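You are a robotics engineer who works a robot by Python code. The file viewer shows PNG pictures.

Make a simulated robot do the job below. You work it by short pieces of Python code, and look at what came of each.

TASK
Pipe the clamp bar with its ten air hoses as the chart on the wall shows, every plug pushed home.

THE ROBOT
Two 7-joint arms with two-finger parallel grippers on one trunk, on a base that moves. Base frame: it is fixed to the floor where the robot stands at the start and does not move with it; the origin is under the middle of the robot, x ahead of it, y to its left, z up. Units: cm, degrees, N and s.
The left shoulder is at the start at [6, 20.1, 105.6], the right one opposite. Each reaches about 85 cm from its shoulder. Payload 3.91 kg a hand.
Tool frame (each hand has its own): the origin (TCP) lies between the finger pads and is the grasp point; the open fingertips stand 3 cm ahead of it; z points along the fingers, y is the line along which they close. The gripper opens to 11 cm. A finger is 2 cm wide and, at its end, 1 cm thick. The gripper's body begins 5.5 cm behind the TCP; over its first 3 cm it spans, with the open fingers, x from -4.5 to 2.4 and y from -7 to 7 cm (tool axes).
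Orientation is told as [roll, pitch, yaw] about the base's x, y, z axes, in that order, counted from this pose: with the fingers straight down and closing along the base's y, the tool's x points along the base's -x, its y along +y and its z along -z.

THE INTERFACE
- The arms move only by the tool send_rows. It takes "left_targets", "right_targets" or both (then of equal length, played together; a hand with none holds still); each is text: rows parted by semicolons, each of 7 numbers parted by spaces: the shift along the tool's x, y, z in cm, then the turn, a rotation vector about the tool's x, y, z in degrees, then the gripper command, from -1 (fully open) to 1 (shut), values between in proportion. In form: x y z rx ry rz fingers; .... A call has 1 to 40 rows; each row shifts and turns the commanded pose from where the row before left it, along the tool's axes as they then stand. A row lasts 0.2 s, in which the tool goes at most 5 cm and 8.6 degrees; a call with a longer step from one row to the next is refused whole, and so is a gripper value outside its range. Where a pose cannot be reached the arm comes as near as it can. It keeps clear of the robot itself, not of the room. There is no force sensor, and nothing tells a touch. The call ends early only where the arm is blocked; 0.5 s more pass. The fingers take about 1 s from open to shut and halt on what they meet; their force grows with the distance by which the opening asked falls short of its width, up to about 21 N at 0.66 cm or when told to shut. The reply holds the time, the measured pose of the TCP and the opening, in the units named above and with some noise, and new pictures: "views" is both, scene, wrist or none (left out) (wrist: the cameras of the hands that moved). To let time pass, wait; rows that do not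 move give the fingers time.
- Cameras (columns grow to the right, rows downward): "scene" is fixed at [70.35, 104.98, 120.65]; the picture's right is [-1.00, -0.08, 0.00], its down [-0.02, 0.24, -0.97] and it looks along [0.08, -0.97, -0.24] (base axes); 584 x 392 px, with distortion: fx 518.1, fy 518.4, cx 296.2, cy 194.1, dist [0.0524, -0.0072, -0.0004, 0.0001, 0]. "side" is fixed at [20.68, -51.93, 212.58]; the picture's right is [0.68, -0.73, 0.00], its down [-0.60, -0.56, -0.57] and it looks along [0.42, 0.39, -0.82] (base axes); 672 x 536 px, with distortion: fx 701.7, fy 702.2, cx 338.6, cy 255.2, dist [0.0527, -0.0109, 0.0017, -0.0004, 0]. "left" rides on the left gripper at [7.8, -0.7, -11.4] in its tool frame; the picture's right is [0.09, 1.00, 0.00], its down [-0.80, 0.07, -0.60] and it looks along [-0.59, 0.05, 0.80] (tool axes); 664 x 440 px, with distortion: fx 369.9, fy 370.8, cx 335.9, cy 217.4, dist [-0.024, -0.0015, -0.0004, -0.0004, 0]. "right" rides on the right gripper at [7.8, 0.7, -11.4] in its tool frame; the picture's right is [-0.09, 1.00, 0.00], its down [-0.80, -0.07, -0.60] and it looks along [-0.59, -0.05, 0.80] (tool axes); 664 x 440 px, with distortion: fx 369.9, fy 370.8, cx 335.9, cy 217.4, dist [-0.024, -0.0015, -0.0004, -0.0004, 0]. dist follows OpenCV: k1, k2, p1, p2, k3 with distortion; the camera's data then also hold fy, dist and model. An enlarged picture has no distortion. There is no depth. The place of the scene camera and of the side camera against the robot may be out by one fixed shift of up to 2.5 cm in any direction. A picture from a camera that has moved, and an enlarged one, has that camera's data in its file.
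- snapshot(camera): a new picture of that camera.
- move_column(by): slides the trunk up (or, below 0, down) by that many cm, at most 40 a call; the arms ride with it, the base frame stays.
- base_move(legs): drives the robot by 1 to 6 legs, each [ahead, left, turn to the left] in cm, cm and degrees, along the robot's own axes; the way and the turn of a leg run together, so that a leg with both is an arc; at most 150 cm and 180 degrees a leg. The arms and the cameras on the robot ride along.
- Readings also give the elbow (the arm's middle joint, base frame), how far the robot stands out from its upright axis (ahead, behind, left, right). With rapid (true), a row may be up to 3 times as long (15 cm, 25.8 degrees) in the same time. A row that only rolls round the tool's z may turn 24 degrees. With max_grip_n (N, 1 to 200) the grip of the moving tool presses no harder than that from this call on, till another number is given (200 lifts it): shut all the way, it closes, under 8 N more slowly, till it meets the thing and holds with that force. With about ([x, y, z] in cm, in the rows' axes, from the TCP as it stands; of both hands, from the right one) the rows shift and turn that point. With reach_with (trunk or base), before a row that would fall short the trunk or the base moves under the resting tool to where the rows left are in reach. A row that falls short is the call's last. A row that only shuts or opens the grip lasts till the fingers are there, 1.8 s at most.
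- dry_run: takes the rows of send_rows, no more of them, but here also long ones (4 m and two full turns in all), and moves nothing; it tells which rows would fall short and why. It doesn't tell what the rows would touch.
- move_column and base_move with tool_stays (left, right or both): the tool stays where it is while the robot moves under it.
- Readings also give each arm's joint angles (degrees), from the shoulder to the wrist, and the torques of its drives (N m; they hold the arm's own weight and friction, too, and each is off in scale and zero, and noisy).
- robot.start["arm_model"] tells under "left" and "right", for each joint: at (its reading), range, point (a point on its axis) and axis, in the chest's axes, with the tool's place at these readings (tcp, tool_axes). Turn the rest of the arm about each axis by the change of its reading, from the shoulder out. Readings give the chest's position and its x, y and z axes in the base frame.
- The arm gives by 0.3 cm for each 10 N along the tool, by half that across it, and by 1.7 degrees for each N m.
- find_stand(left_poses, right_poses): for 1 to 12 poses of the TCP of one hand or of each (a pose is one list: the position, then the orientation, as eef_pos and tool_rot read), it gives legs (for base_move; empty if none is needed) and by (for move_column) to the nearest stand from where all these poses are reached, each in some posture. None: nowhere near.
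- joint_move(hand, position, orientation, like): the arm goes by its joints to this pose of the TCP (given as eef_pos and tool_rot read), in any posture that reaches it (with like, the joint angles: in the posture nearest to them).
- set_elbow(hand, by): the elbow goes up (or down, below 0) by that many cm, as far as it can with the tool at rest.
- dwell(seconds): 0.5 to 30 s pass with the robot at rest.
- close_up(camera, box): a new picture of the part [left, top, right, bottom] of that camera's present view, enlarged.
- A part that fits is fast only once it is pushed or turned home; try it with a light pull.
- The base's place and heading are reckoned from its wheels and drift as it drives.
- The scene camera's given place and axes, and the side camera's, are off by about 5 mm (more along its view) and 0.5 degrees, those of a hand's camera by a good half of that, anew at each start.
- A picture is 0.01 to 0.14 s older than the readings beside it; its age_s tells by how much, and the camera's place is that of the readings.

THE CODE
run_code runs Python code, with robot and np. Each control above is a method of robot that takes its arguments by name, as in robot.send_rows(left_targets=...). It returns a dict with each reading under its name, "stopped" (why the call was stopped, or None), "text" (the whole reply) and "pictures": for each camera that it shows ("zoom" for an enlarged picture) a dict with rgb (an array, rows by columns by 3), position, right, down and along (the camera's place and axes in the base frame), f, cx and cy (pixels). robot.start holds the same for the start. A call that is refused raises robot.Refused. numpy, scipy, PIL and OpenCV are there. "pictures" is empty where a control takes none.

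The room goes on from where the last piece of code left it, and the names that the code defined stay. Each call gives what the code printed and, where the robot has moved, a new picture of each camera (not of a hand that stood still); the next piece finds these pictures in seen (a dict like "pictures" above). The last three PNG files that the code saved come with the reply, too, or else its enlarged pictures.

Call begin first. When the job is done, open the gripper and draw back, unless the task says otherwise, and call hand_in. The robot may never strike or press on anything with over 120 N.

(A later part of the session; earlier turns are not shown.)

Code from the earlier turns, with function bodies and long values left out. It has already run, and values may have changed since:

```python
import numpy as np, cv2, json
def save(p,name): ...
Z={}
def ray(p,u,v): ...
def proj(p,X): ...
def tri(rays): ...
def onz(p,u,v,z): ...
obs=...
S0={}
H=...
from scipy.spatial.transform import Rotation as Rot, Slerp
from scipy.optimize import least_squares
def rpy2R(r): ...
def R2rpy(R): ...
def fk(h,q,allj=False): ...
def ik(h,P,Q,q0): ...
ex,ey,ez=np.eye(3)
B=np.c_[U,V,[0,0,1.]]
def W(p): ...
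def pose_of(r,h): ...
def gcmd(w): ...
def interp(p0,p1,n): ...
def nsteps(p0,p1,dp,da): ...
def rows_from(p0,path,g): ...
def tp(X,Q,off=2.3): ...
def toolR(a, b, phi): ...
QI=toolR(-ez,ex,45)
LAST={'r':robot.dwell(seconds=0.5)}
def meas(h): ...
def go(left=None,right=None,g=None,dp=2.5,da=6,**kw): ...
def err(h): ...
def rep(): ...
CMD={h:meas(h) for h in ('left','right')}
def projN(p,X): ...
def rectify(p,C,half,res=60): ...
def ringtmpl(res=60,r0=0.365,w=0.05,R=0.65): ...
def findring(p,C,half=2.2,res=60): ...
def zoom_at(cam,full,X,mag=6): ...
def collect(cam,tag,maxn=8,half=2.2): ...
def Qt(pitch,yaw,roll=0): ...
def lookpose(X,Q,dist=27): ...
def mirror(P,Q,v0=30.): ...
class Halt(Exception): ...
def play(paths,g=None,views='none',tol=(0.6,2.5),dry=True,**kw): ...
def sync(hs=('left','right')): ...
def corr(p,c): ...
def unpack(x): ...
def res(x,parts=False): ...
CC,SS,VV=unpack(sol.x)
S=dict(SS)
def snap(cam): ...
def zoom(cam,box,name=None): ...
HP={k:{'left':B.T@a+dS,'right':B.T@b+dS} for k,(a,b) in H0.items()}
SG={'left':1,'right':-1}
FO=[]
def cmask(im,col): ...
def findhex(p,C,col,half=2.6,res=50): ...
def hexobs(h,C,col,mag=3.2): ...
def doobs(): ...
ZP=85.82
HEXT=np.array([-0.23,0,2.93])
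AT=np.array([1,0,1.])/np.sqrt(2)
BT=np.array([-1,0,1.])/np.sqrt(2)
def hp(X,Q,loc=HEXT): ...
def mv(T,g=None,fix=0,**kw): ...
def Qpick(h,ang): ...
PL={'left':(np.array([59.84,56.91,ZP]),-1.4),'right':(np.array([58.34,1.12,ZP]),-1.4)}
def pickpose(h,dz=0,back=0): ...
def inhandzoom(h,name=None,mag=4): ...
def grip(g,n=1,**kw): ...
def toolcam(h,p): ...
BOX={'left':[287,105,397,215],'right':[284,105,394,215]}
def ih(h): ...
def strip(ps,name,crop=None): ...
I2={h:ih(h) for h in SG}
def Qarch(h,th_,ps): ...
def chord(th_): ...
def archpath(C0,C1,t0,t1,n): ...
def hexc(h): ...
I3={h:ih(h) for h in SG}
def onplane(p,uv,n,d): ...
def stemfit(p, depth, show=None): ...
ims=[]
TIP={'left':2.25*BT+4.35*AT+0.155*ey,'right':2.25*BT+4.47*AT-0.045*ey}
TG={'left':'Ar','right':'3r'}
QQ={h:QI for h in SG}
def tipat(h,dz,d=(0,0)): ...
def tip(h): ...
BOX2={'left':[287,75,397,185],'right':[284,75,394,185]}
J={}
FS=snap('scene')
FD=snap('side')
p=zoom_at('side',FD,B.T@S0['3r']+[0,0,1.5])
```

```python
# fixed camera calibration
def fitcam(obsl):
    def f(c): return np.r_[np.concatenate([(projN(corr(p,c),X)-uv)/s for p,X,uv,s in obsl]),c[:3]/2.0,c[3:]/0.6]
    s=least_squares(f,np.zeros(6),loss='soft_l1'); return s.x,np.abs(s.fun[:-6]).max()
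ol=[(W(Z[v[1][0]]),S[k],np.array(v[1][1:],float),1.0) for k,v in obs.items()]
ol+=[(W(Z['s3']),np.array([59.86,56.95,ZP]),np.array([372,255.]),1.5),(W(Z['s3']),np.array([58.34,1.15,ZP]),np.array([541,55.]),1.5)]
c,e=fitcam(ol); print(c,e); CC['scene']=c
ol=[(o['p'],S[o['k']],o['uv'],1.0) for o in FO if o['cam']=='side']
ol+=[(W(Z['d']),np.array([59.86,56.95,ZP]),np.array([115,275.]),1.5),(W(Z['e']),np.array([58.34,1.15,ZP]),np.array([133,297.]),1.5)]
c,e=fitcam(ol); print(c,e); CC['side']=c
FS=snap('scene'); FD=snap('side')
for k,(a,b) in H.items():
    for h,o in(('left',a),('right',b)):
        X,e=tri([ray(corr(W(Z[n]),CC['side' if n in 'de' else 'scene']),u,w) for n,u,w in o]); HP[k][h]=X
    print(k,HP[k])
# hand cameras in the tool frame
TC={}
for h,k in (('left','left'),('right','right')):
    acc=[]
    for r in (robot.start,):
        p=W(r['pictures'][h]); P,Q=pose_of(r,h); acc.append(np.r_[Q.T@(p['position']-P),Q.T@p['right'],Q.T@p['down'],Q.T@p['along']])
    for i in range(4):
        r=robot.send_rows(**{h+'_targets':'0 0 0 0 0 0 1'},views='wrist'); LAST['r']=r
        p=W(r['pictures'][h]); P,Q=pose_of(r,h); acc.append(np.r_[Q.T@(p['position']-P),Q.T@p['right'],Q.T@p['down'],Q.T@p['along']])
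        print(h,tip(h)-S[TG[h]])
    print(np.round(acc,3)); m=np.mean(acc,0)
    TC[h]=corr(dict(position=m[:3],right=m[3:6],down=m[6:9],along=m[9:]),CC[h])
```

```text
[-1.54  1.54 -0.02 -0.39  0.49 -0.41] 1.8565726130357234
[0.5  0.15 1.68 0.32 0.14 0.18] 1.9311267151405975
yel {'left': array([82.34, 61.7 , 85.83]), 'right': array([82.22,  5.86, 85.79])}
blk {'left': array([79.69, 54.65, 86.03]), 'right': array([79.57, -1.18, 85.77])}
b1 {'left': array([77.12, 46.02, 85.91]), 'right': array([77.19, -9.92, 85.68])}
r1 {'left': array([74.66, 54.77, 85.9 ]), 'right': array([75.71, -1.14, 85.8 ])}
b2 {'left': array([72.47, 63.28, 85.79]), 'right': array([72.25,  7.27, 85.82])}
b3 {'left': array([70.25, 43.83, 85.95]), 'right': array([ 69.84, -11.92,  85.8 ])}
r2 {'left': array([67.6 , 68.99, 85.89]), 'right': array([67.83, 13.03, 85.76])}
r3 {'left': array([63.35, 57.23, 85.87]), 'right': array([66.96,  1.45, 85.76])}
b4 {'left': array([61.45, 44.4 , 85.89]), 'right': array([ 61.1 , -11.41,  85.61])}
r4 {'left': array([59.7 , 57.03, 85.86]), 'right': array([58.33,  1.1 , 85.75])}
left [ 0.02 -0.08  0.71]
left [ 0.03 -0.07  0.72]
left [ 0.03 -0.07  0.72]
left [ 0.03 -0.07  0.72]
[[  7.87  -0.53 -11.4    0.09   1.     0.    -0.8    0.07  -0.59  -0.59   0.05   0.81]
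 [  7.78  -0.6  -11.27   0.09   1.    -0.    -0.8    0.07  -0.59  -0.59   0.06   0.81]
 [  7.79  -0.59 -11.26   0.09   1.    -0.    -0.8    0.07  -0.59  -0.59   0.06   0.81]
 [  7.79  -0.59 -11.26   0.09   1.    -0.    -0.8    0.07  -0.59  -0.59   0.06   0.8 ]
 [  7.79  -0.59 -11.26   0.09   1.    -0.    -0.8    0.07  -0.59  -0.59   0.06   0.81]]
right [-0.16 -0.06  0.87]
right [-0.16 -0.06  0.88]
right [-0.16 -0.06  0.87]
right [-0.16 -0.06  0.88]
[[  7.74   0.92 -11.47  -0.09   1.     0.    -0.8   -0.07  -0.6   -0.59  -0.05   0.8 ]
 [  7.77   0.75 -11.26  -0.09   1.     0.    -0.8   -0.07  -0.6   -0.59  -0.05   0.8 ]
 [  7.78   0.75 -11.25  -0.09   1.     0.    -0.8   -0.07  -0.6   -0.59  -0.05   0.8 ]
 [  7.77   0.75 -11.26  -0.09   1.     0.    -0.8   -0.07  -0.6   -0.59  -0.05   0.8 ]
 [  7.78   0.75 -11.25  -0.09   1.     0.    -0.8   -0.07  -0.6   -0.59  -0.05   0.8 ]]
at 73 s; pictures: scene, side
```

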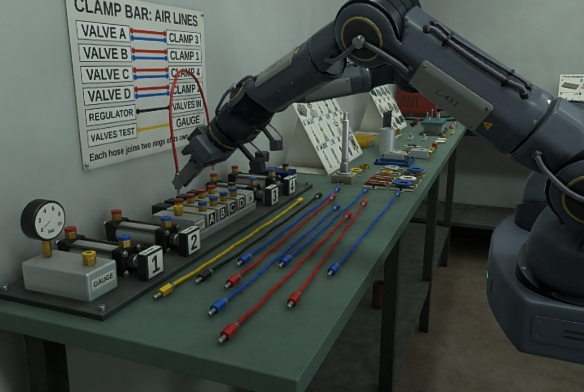

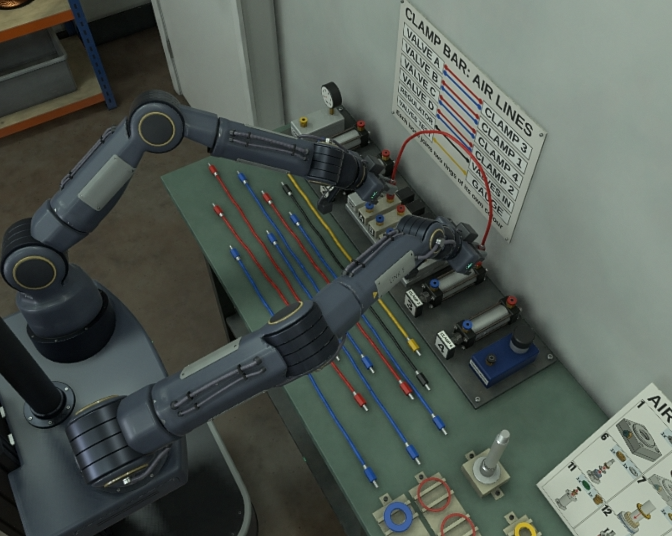

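```python
for h in SG:
    s5=np.radians(5.0)*SG[h]; Rz_=Rot.from_euler('z',-s5).as_matrix(); t_=np.radians(36.4)
    TC[h]=corr(dict(position=Rz_@np.array([7.83,0,-11.4]),right=Rz_@ey,down=Rz_@np.array([-np.cos(t_),0,-np.sin(t_)]),along=Rz_@np.array([-np.sin(t_),0,np.cos(t_)])),CC[h]); print(TC[h])
def astool(h,p): q=dict(p); q.update(TC[h]); return q
def campose(h,p):
    Rw=np.c_[p['right'],p['down'],p['along']]; t=TC[h]; Q=Rw@np.c_[t['right'],t['down'],t['along']].T
    return p['position']-Q@t['position'],Q
def ih(h): return astool(h,zoom(h,BOX[h]))
def tipfit(p,depth=2.25):
    im,aa,yy=stemfit(p,depth); g=cv2.GaussianBlur(im,(0,0),1.5).astype(float)
    nong=((g[...,1]-g[...,0])/(g[...,1]+1)<0.14)[:,70:171]
    w=nong.sum(1); i=380
    while i<515 and w[i]>12: i+=1
    ys=[np.nonzero(nong[j])[0].mean() for j in range(i-70,i-25)]
    return aa[i]-0.06, yy[70]+np.median(ys)/100, np.median(w[i-70:i-25])/100, im
for h in SG:
    a_,y_,w_,_=tipfit(astool(h,I2[h])); print(h,a_,y_,w_); TIP[h]=2.25*BT+a_*AT+y_*ey
def vrect(p,C,res=60,w=1.6,z0=-1.2,z1=4.5):
    d=C-p['position']; d[2]=0; d/=np.linalg.norm(d); n=np.cross(d,ez)
    xs=np.arange(-int(w*res),int(w*res)+1)/res; zs=z1-np.arange(int((z1-z0)*res))/res
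    X=C+xs[None,:,None]*n+zs[:,None,None]*ez; uv=projN(p,X).astype(np.float32)
    return cv2.remap(p['rgb'],uv[...,0],uv[...,1],cv2.INTER_CUBIC),xs,zs,n
def edgepair(im,xs,zs,za,zb,wd,x0=0,rng=0.6):
    b=im[(zs>=za)&(zs<=zb)].astype(float); gx=np.abs(np.gradient(cv2.GaussianBlur(b,(0,0),1.0),axis=1)).sum(2)
    e=np.sqrt(gx).mean(0)**2
    c=np.arange(x0-rng,x0+rng,0.005); sc=np.sqrt(np.interp(c-wd/2,xs,e)*np.interp(c+wd/2,xs,e))
    return c[sc.argmax()],sc.max()
def scenemeas(k,dz,cam='scene'):
    p=zoom_at(cam,FS,S[k]+[0,0,1.5]); im,xs,zs,n=vrect(p,S[k])
    cx,s1=edgepair(im,xs,zs,-0.5,-0.1,1.79,0,0.3); sx,s2=edgepair(im,xs,zs,dz+0.25,dz+0.95,0.58,cx,0.6)
    v=np.clip(im.astype(float)*1.7,0,255).astype(np.uint8)
    for x,wd,za,zb in((cx,1.79,-0.5,-0.1),(sx,0.58,dz+0.25,dz+0.95)):
        for e in(-wd/2,wd/2):
            c=int(round(np.interp(x+e,xs,np.arange(len(xs)))))
            for z in(za,zb): r=int(np.argmin(abs(zs-z))); v[max(r-2,0):r+3,c]=(0,255,0)
    return n,sx-cx,(round(s1,1),round(s2,1),round(cx,2)),v
def handmeas(h):
    p=zoom(h,BOX2[h]); P,Q=campose(h,p); k=TG[h]
    uv,sc,X,_=findring(p,S[k],1.2)
    T=P+Q@TIP[h]; o=p['position']; d=X-o; d[2]=0; d/=np.linalg.norm(d); n=np.cross(ez,d)
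    v=np.clip(p['rgb'].astype(float)*1.5,0,255).astype(np.uint8)
    for Y,c in((T,(0,255,0)),(X,(255,255,0))):
        u_,v_=projN(p,Y); cv2.drawMarker(v,(int(round(u_)),int(round(v_))),c,cv2.MARKER_CROSS,12,1)
    return dict(n=n,e=n@(T-X),sc=sc,T=T,X=X,o=o,Q=Q,v=v,p=p)
def align(hs=('left','right'),name='a'):
    out={};ims=[]
    for h in hs:
        m=handmeas(h); k=TG[h]; dz=m['T'][2]-S[k][2]
        n,e,q,v=scenemeas(k,dz)
        d=np.linalg.solve(np.array([m['n'][:2],n[:2]]),[m['e'],e])
        r=(m['X']-m['o']); Xs=m['o']+r*((m['T'][0]-d[0]-m['o'][0])/r[0])
        print(h,k,'ring',round(m['sc'],2),'| by cam pose',m['T']-S[k],'| by ring',(m['T']-m['X'])[:2],'| by TCP',tip(h)-S[k],'| scene e %.2f'%e,q,'-> du,dv',d,'dz %.2f'%(m['T'][2]-Xs[2]))
        out[h]=dict(d=d,dz=m['T'][2]-Xs[2],m=m,q=q)
        ims+=[m['v'][:, 190:480],cv2.resize(v,(int(v.shape[1]*m['v'].shape[0]/v.shape[0]),m['v'].shape[0]))]
    strip(ims,name); return out
AL=align()
```

```text
{'position': array([  7.87,  -0.96, -11.48]), 'right': array([ 0.08,  1.  , -0.  ]), 'down': array([-0.8 ,  0.07, -0.59]), 'along': array([-0.59,  0.05,  0.81])}
{'position': array([  7.94,   0.69, -11.45]), 'right': array([-0.08,  1.  ,  0.  ]), 'down': array([-0.81, -0.07, -0.59]), 'along': array([-0.59, -0.05,  0.81])}
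left 4.4 0.06000000000000005 0.61
right 4.53 0.06000000000000005 0.55
left Ar ring 0.84 | by cam pose [ 0.14 -0.03  0.58] | by ring [ 0.26 -0.1 ] | by TCP [ 0.03 -0.17  0.67] | scene e -0.03 (np.float64(10.7), np.float64(22.0), np.float64(-0.03)) -> du,dv [ 0.11 -0.11] dz 0.66
right 3r ring 0.81 | by cam pose [-0.02  0.09  0.78] | by ring [-0.06  0.1 ] | by TCP [-0.16  0.04  0.83] | scene e -0.12 (np.float64(28.3), np.float64(22.4), np.float64(0.01)) -> du,dv [0.09 0.1 ] dz 0.71
at 73 s; pictures: a.png
```

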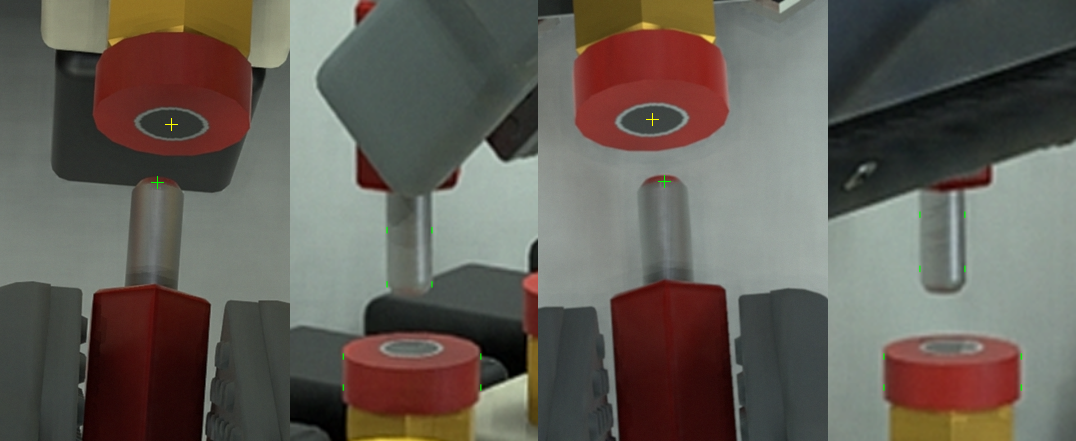

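```python
def rel(D,g=None,dp=0.5,tol=(1.5,4),**kw):
    sync(D.keys()); T={h:(CMD[h][0]+np.array(d,float),CMD[h][1]) for h,d in D.items()}
    return go(T.get('left'),T.get('right'),g=g,dp=dp,tol=tol,dry=False,**kw)
rel({h:[-AL[h]['d'][0],-AL[h]['d'][1],0.3-AL[h]['dz']] for h in SG},dp=0.25)
AL=align(); rep(); print([LAST['r'][h+'_joint torques'] for h in SG])
```

```text
left Ar ring 0.67 | by cam pose [-0.13 -0.06  0.19] | by ring [ 0.08 -0.07] | by TCP [-0.09 -0.07  0.3 ] | scene e 0.04 (np.float64(10.0), np.float64(18.7), np.float64(-0.03)) -> du,dv [ 0.01 -0.07] dz 0.23
right 3r ring 0.77 | by cam pose [-0.07  0.02  0.44] | by ring [-0.1  -0.05] | by TCP [-0.25 -0.04  0.46] | scene e -0.01 (np.float64(28.6), np.float64(22.3), np.float64(0.01)) -> du,dv [ 0.05 -0.05] dz 0.37
left pos [94.03 36.35 96.97] err [-0.01 -0.02 -0.01] [0. 0. 0.] open 1.35 q [-10.  58.   8.  64. -69.  32.  57.] elb [ 54.  50. 124.]
right pos [99.78 12.55 97.26] err [0.   0.01 0.04] [ 0.  0. -0.] open 1.37 q [  2.  66.  22.  45. -63.  37.  32.] elb [ 56.   3. 118.]
chest [ 19.75  28.69 105.48] clock 73.7
[[-6.47, -17.87, 3.72, -5.86, -0.38, -0.41, 0.05], [-7.54, -20.04, 3.74, -5.98, -0.15, -0.67, 0.0]]
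at 74 s; pictures: scene, right, left, side, a.png
```

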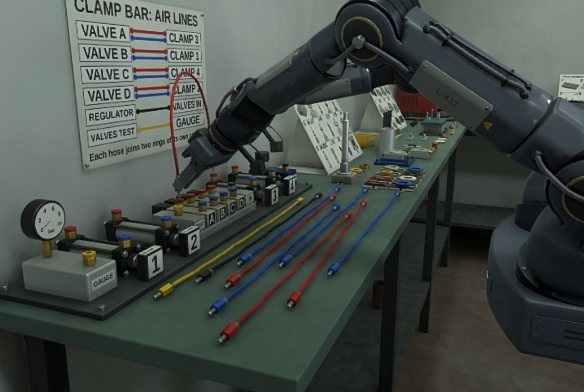

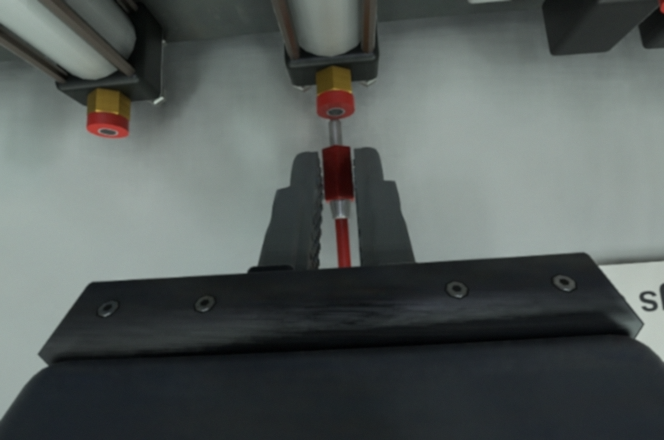

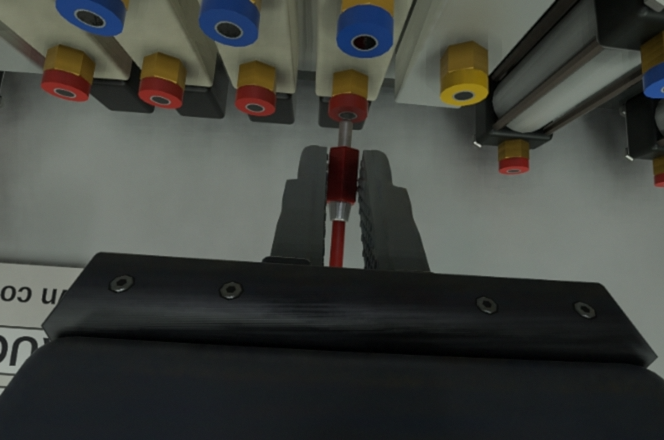

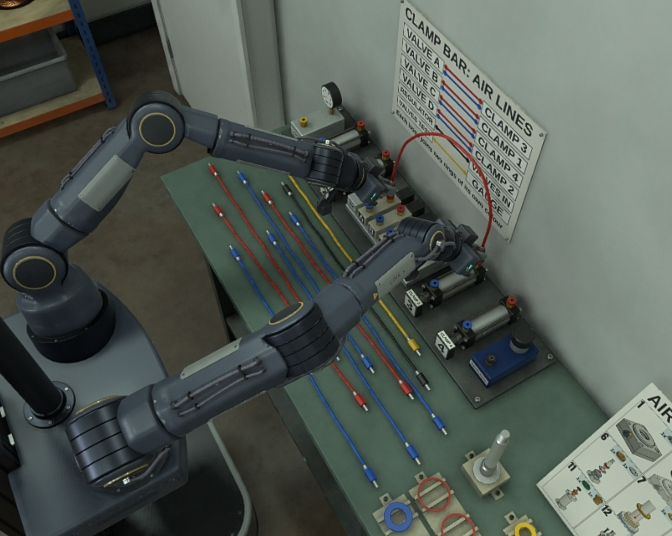

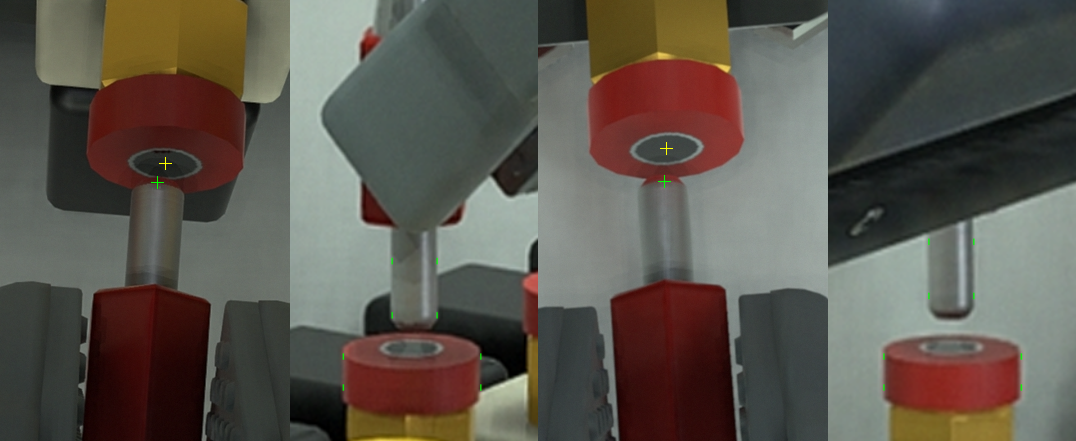

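```python
def jac(h,q):
    P,Q=fk(h,q); Jm=np.zeros((3,7))
    for i in range(7):
        q2=np.array(q,float); q2[i]+=0.01; P2,Q2=fk(h,q2); Jm[:,i]=((P2+Q2@HEXT)-(P+Q@HEXT))/np.radians(0.01)/100
    return Jm
def tq(h): return np.array(LAST['r'][h+'_joint torques'])
def force(h,t0):
    Jm=jac(h,LAST['r'][h+'_joint angles']); w=np.array([1,1,1,1,3,3,3.])
    return -np.linalg.lstsq(Jm.T*w[:,None],(tq(h)-t0)*w,rcond=None)[0]
def look2(name='a',hs=('left','right'),scene=True):
    ims=[]
    for h in hs:
        p=zoom(h,BOX2[h]); ims.append(np.clip(p['rgb'][:,190:480].astype(float)*1.5,0,255).astype(np.uint8))
        if scene:
            k=TG[h]; p=zoom_at('scene',FS,S[k]+[0,0,1.5]); v=vrect(p,S[k])[0]; v=np.clip(v.astype(float)*1.7,0,255).astype(np.uint8)
            ims.append(cv2.resize(v,(int(v.shape[1]*441/v.shape[0]),ims[0].shape[0])))
    strip(ims,name)
T0={h:tq(h) for h in SG}; Z0={h:tip(h) for h in SG}
rel({h:[-AL[h]['d'][0]*0.8,-AL[h]['d'][1]*0.8,0.05-AL[h]['dz']] for h in SG},dp=0.15)
for h in SG: print(h,tip(h)-S[TG[h]],force(h,T0[h]))
for i in range(2):
    rel({h:[0,0,-0.3] for h in SG},dp=0.15)
    for h in SG: print(h,tip(h)-S[TG[h]],force(h,T0[h]))
look2()
```

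```text
left [ 0.04 -0.05  0.12] [ 1.13 -0.2  -0.95]
right [-0.14  0.02  0.19] [-0.52  0.27  0.08]
left [-0.24 -0.05 -0.29] [0.1 0.  0.5]
right [-0.19 -0.05 -0.18] [-0.56  0.7   1.05]
left [ 0.04 -0.15 -0.41] [ 0.4  -1.02  3.04]
right [-0.2  -0.02 -0.41] [-2.    0.11  3.67]
at 76 s; pictures: scene, right, left, side, a.png
```

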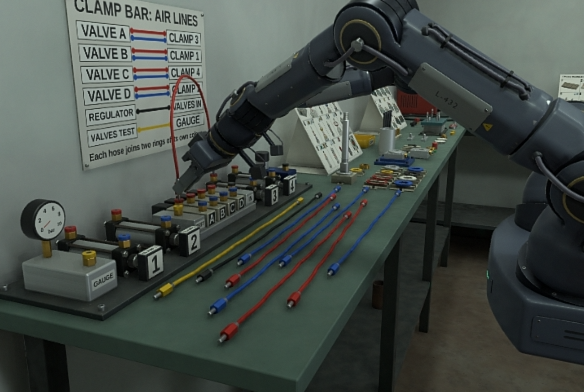

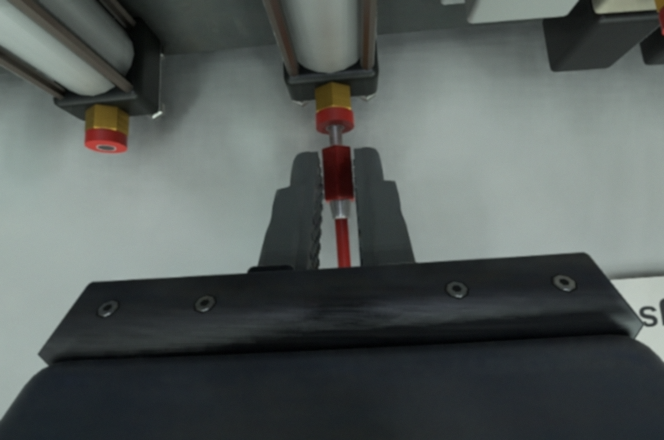

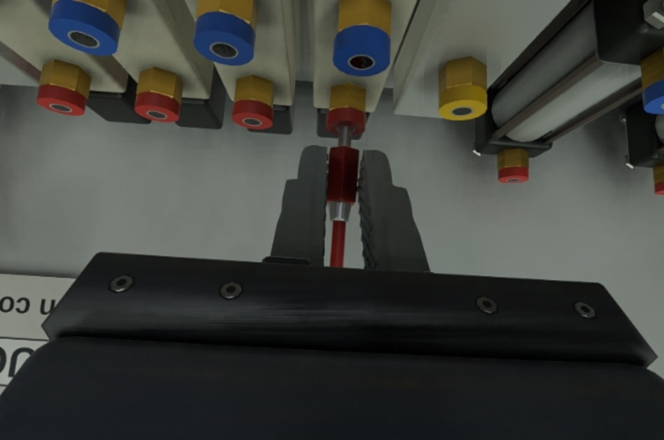

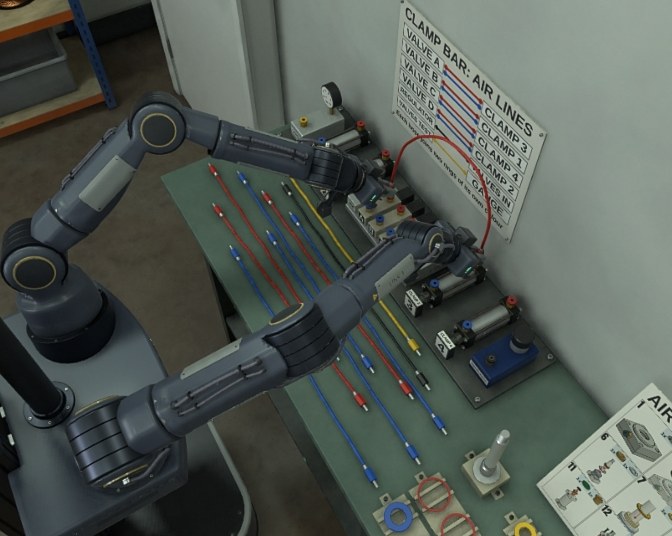

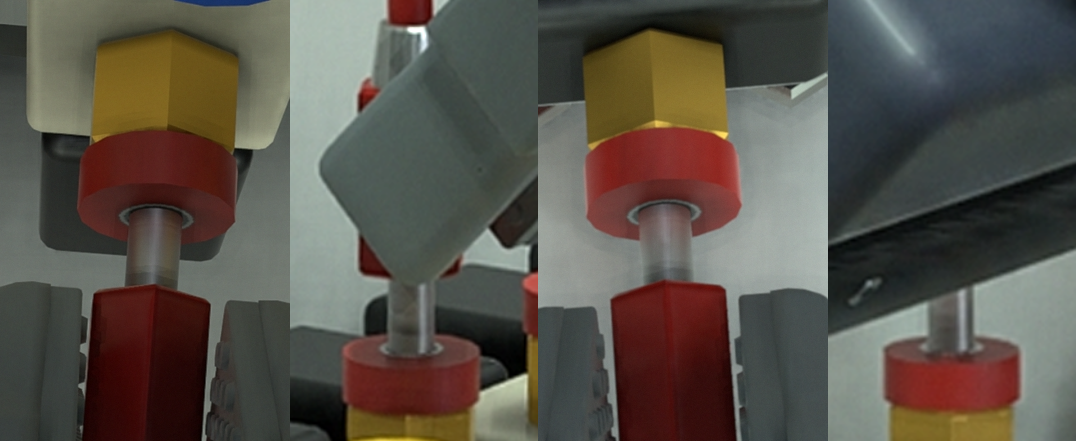

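```python
for i in range(5):
    rel({h:[0,0,-0.2] for h in SG},dp=0.1)
    print(i,*['%s %s F %s'%(h,tip(h)-S[TG[h]],force(h,T0[h]).round(1)) for h in SG])
    if max(force(h,T0[h])[2] for h in SG)>22: break
look2()
```

```text
0 left [-0.09  0.04 -0.51] F [-0.4 -0.8  4.8] right [-0.26 -0.   -0.48] F [ 0.6 -0.5  4. ]
1 left [-0.11 -0.12 -0.79] F [ 1.4 -1.2  3. ] right [-0.14 -0.09 -0.69] F [-0.2 -0.3  3.7]
2 left [-0.25 -0.07 -0.87] F [ 0.9 -1.   5.5] right [-0.14 -0.1  -0.71] F [0.8 0.5 5.4]
3 left [-0.24 -0.07 -0.9 ] F [-1.3 -0.4  8.6] right [-0.22  0.16 -0.85] F [0.1 1.3 7.9]
4 left [-0.1  -0.05 -0.93] F [-1.1  0.  11.2] right [-0.22  0.15 -0.9 ] F [-0.8  0.5  9.5]
at 80 s; pictures: scene, right, left, side, a.png
```

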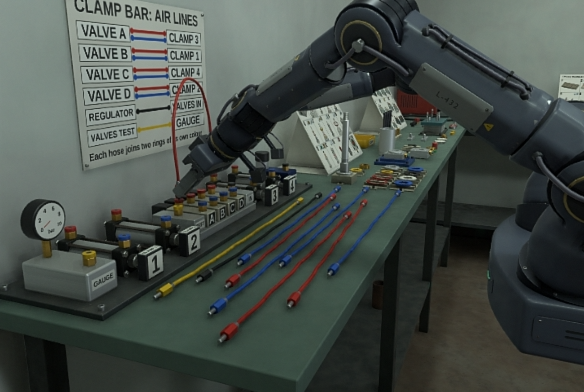

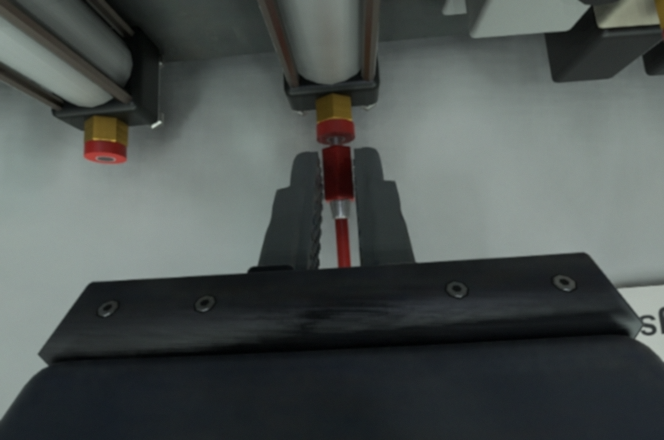

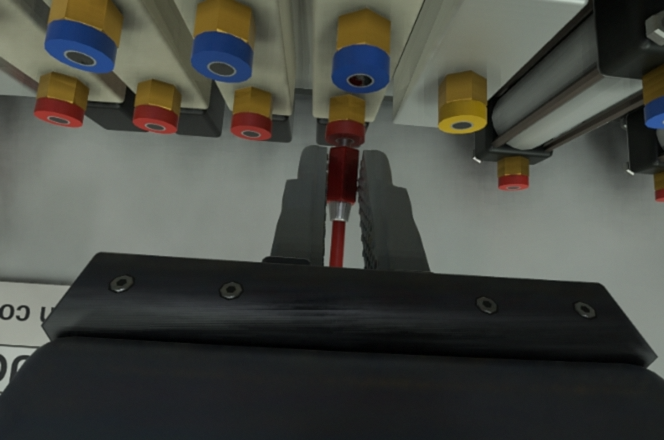

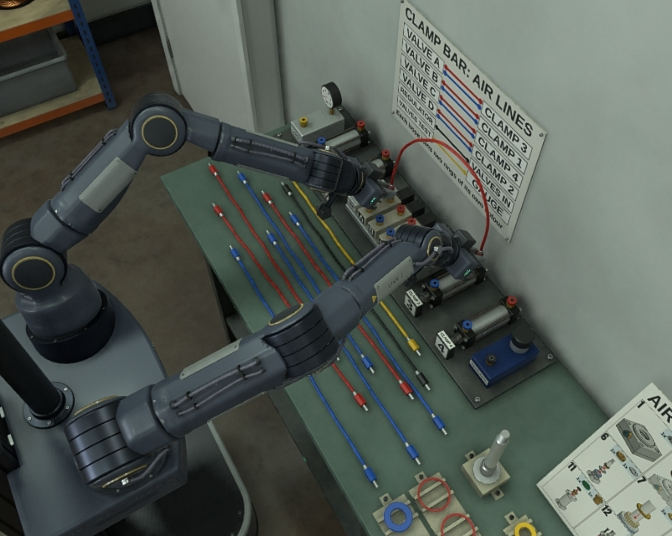

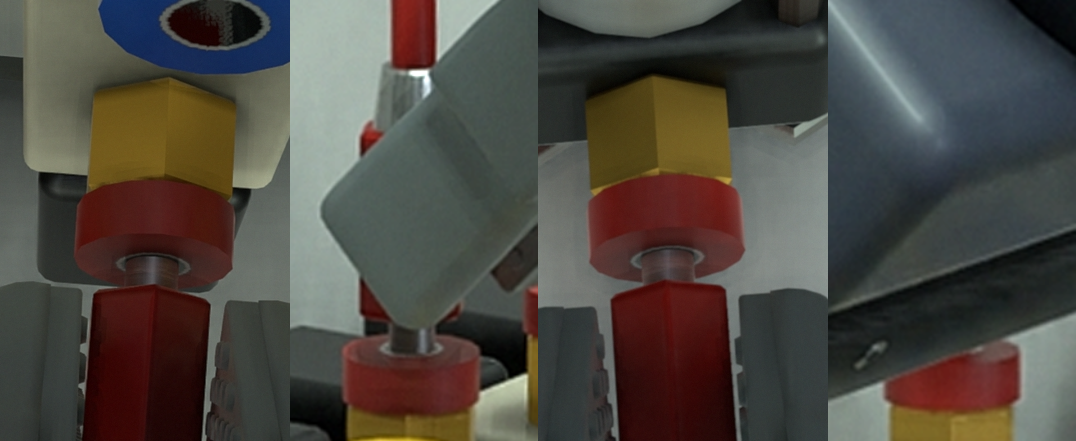

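```python
for i in range(4):
    rel({h:[0,0,-0.2] for h in SG},dp=0.1)
    print(i,*['%s %s F %s'%(h,tip(h)-S[TG[h]],force(h,T0[h]).round(1)) for h in SG])
    if max(force(h,T0[h])[2] for h in SG)>24: break
look2()
```

```text
0 left [-0.06  0.01 -1.04] F [-1.3  0.1 12.9] right [-0.32  0.06 -0.91] F [-3.5  0.3 12.6]
1 left [-0.06  0.01 -1.38] F [-0.7 -0.1  9.9] right [-0.16 -0.04 -1.44] F [-2.8 -0.6 10.7]
2 left [-0.06 -0.01 -1.39] F [-1.6 -0.1 11.8] right [-0.16 -0.05 -1.48] F [-2.2 -0.6 12.3]
3 left [-0.06 -0.01 -1.39] F [-2.9  0.2 16.8] right [-0.11 -0.05 -1.32] F [-0.  -0.4 13.7]
at 83 s; pictures: scene, right, left, side, a.png
```

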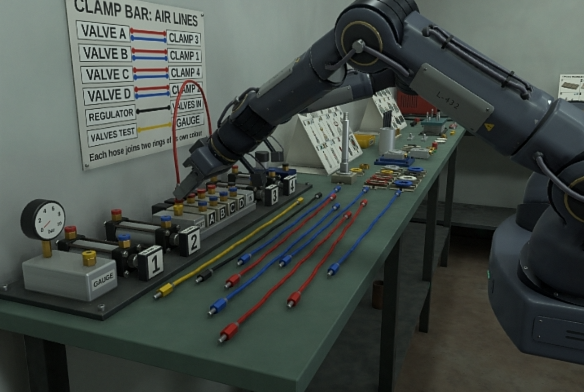

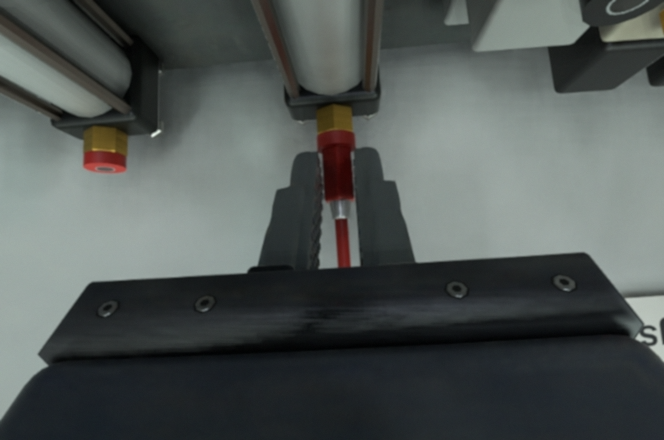

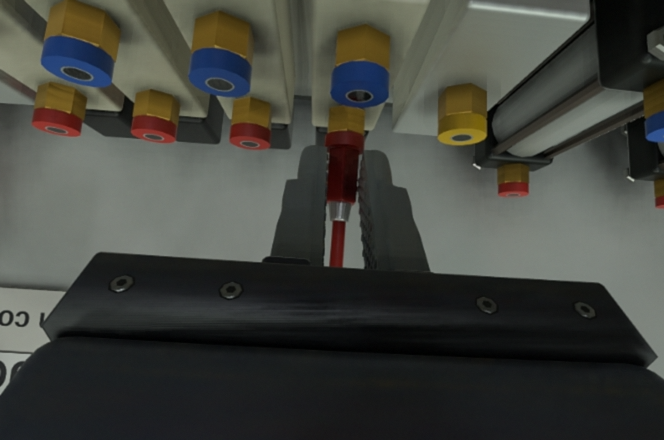

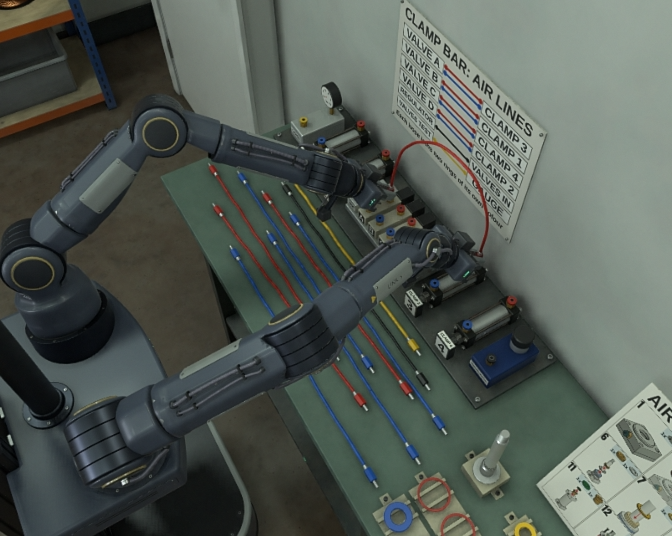

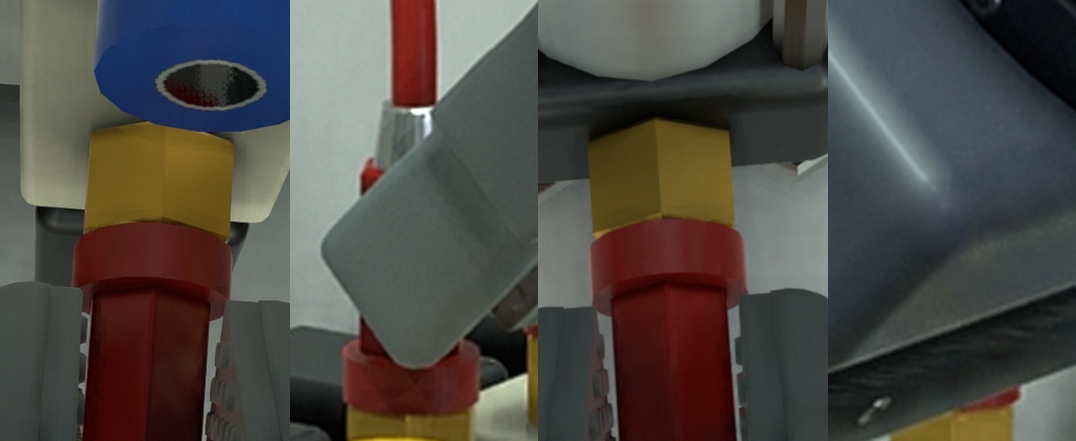

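```python
for d in (0.5,0.45,0.25,0.2):
    rel({h:[0,0,d] for h in SG},dp=0.15)
    print(d,*['%s %s F %s'%(h,tip(h)-S[TG[h]],force(h,T0[h]).round(1)) for h in SG])
look2()
```

```text
0.5 left [-0.06 -0.   -1.39] F [ 0.2 -0.6  8.2] right [-0.11 -0.04 -1.31] F [-0.9 -0.5  8.4]
0.45 left [-0.06  0.   -1.39] F [ 1.6 -0.9  1.9] right [-0.12 -0.03 -1.3 ] F [3.4 0.2 1. ]
0.25 left [-0.08  0.   -1.38] F [ 2.  -1.9 -4.5] right [-0.21  0.06 -1.43] F [ 1.5  1.8 -3.2]
0.2 left [-0.14 -0.11 -1.41] F [  0.8  -2.  -11. ] right [-0.24  0.06 -1.43] F [ 1.1  0.2 -8.4]
at 87 s; pictures: scene, side, a.png
```

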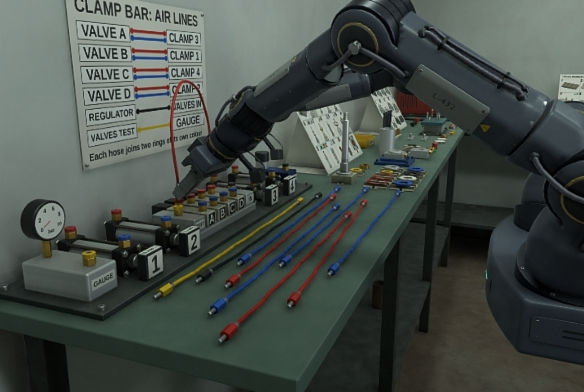

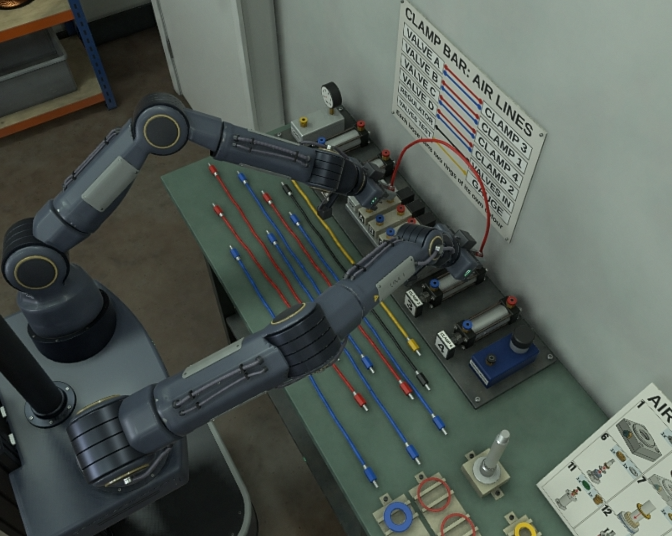

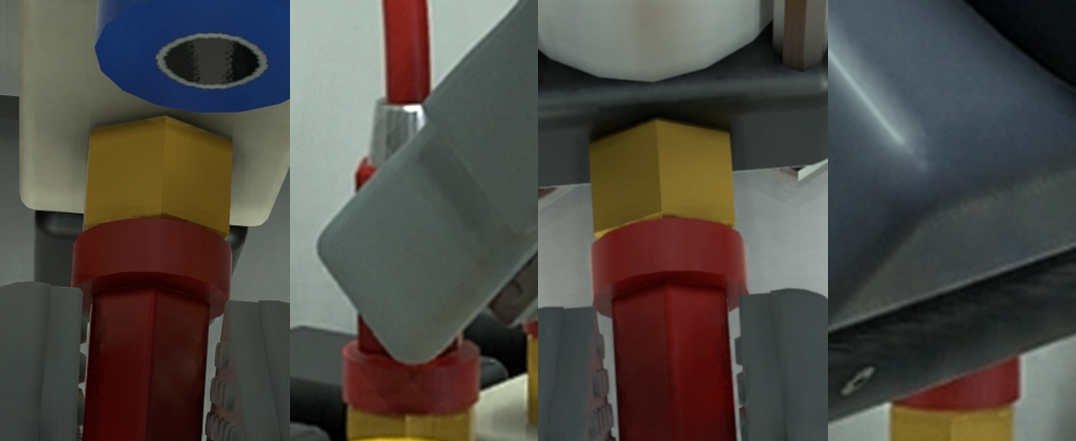

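```python
def release(hs=('left','right'),w=2.2):
    sync(hs); grip({h:gcmd(w) for h in hs},tol=(2,5)); LAST['r']=robot.dwell(seconds=0.5)
    rel({h:[-3,0,2.5] for h in hs},dp=1.0)
    rel({h:[min(80-hexc(h)[0],-3),0,4] for h in hs},dp=2.5)
def hover(name):
    global PL
    a,b=HP[name]['left'],HP[name]['right']; ang=np.degrees(np.arctan2(-(a-b)[0],(a-b)[1]))
    PL={h:(np.r_[HP[name][h][:2],ZP],ang) for h in SG}
    mid={h:hp([min(74,(hexc(h)[0]+PL[h][0][0])/2),(hexc(h)[1]+PL[h][0][1])/2,103],Qarch(h,45,45)) for h in SG}
    mv(mid,g={h:gcmd(3.5) for h in SG},dp=3,da=7)
    mv({h:pickpose(h,12,1) for h in SG},dp=3,da=7)
    mv({h:pickpose(h,4,0) for h in SG},dp=2)
def survey(col):
    ims=[]
    for h in SG:
        p,X,ang,sz=hexobs(h,PL[h][0],col); print(h,X,round(ang,1),sz,'shift',X-PL[h][0]); 
        if abs(sz[0]-1.33)>0.12 or abs(sz[1]-2.45)>0.15: print('  odd size')
        PL[h]=(X,ang); ims.append(p)
    strip(ims,'a',(100,560))
rel({h:[0,0,-0.35] for h in SG},dp=0.2)
release(); hover('r3'); survey('r'); rep()
p=zoom_at('scene',FS,S['Br']+[0,-5,3],4); save(p,'b.png')
```

```text
left [63.41 57.07 85.82] 3.7 [1.34 2.46] shift [ 0.06 -0.16  0.  ]
right [66.87  1.39 85.82] 3.6 [1.32 2.45] shift [-0.09 -0.07  0.  ]
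left pos [63.63 55.4  91.88] err [ 0.16  0.07 -0.17] [-0.2   0.06 -0.13] open 3.47 q [ -6.  43.   6. 106. -68.  79. -29.] elb [ 49.  55. 130.]
right pos [66.98  3.46 91.94] err [ 0.14  0.1  -0.11] [ 0.01 -0.21 -0.19] open 3.47 q [ -4.  46.  13. 101. -74.  82. -33.] elb [ 50.   2. 128.]
chest [ 19.92  28.78 105.61] clock 98.8
at 99 s; pictures: scene, right, left, side, a.png, b.png
```

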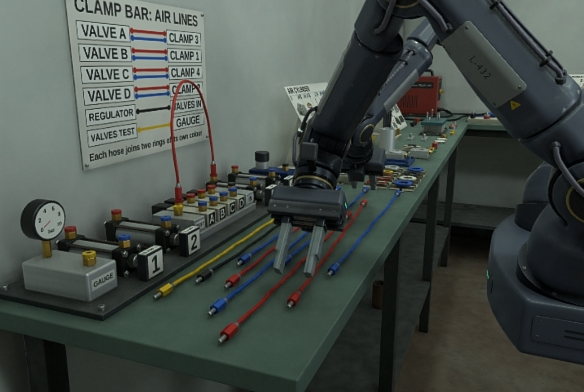

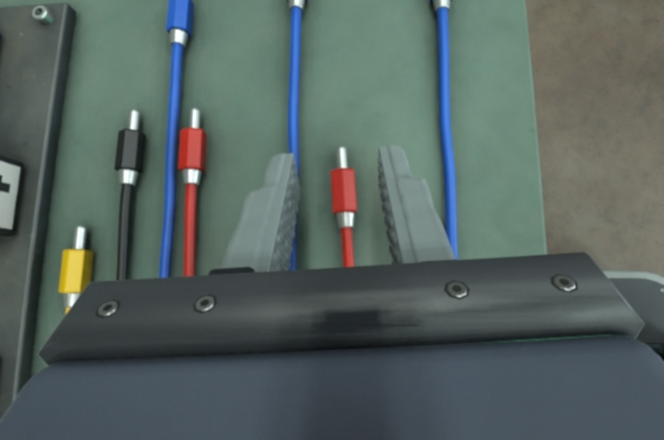

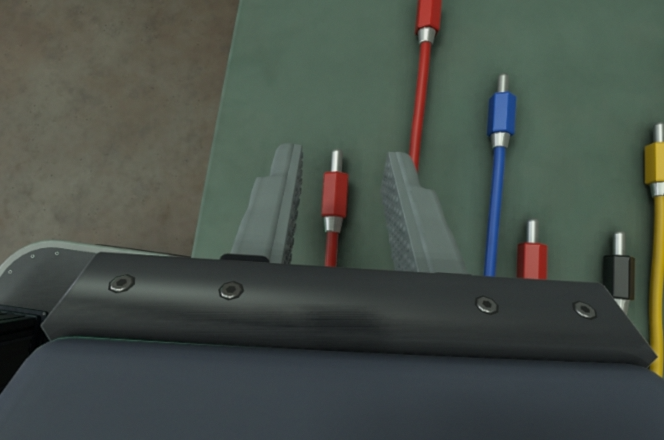

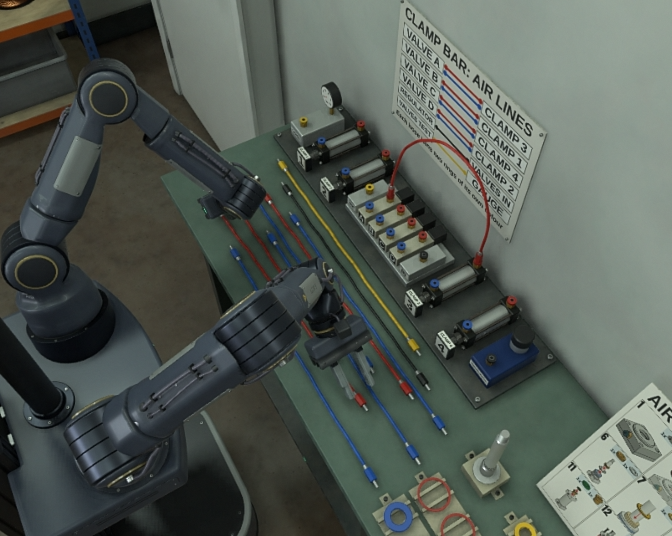

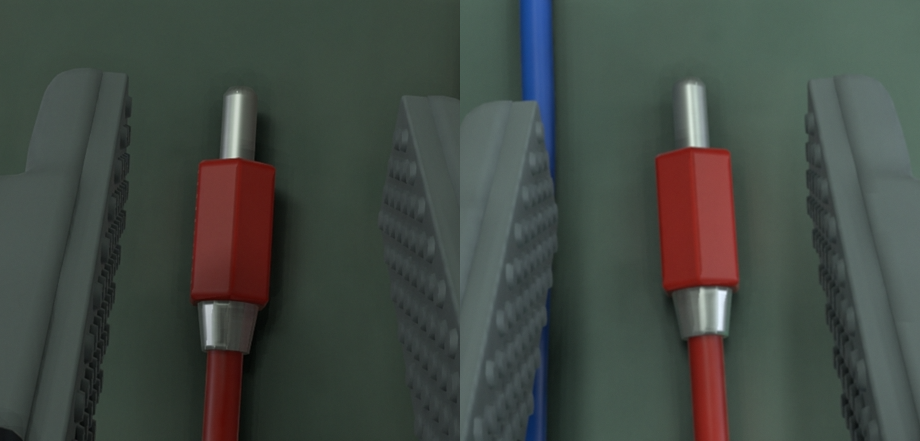

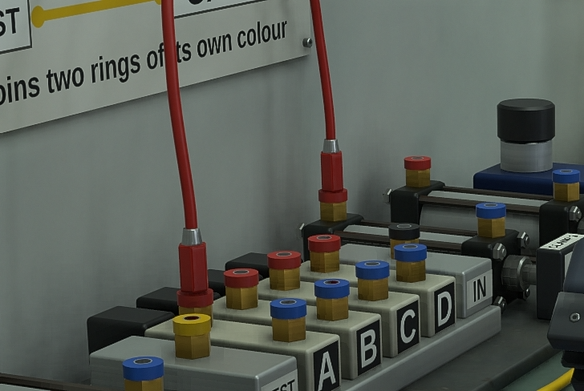

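```python
def avgpose(h):
    p=zoom(h,BOX[h]); P,Q=campose(h,p); P2,Q2=meas(h); return (P+P2)/2,Q2,p
DEP={}
def descend(w=2.2,side=None):
    side=side or {h:0 for h in SG}
    T={h:pickpose(h,0) for h in SG}
    for h in SG: T[h]=(T[h][0]+side[h]*ex,T[h][1])
    ws=w if isinstance(w,dict) else {h:w for h in SG}
    mv({h:(T[h][0]+[0,0,1.3],T[h][1]) for h in SG},g={h:gcmd(ws[h]) for h in SG},dp=1.0)
    A1={h:avgpose(h) for h in SG}; D={h:T[h][0]-A1[h][0] for h in SG}
    rel(D,dp=0.45)
    ims=[]
    for h in SG:
        P,Q,p=avgpose(h); DEP[h]=(P[2]+A1[h][0][2]+D[h][2])/2-ZP; print(h,'off',P-T[h][0],'depth',round(DEP[h],2)); ims.append(p)
    strip(ims,'a',(100,560))
def close_lift():
    sync(); grip({'left':1,'right':1}); LAST['r']=robot.dwell(seconds=0.5)
    ims=[]
    for h in SG:
        a_,y_,w_,im=tipfit(ih(h),DEP[h]); print(h,'open',LAST['r'][h+'_opening'],'tip a %.2f y %.2f w %.2f'%(a_,y_,w_))
        if not 1.2<LAST['r'][h+'_opening']<1.5: raise Halt('grip width')
    rel({h:[0,-0.5*SG[h],3] for h in SG},dp=1)
    for h in SG:
        IH[h]=p=ih(h); a_,y_,w_,im=tipfit(p,DEP[h]); print(h,'lifted: tip a %.2f y %.2f w %.2f'%(a_,y_,w_)); TIP[h]=DEP[h]*BT+a_*AT+y_*ey; ims.append(p)
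    strip(ims,'b',(180,480))
IH={}
descend(); close_lift()
```

```text
left off [-0.02  0.08  0.09] depth 2.28
right off [-0.08 -0.1  -0.08] depth 2.19
left open 1.38 tip a 4.35 y 0.03 w 0.60
right open 1.38 tip a 4.41 y 0.09 w 0.54
left lifted: tip a 4.35 y 0.02 w 0.59
right lifted: tip a 4.42 y 0.08 w 0.56
at 103 s; pictures: scene, right, left, side, a.png, b.png
```

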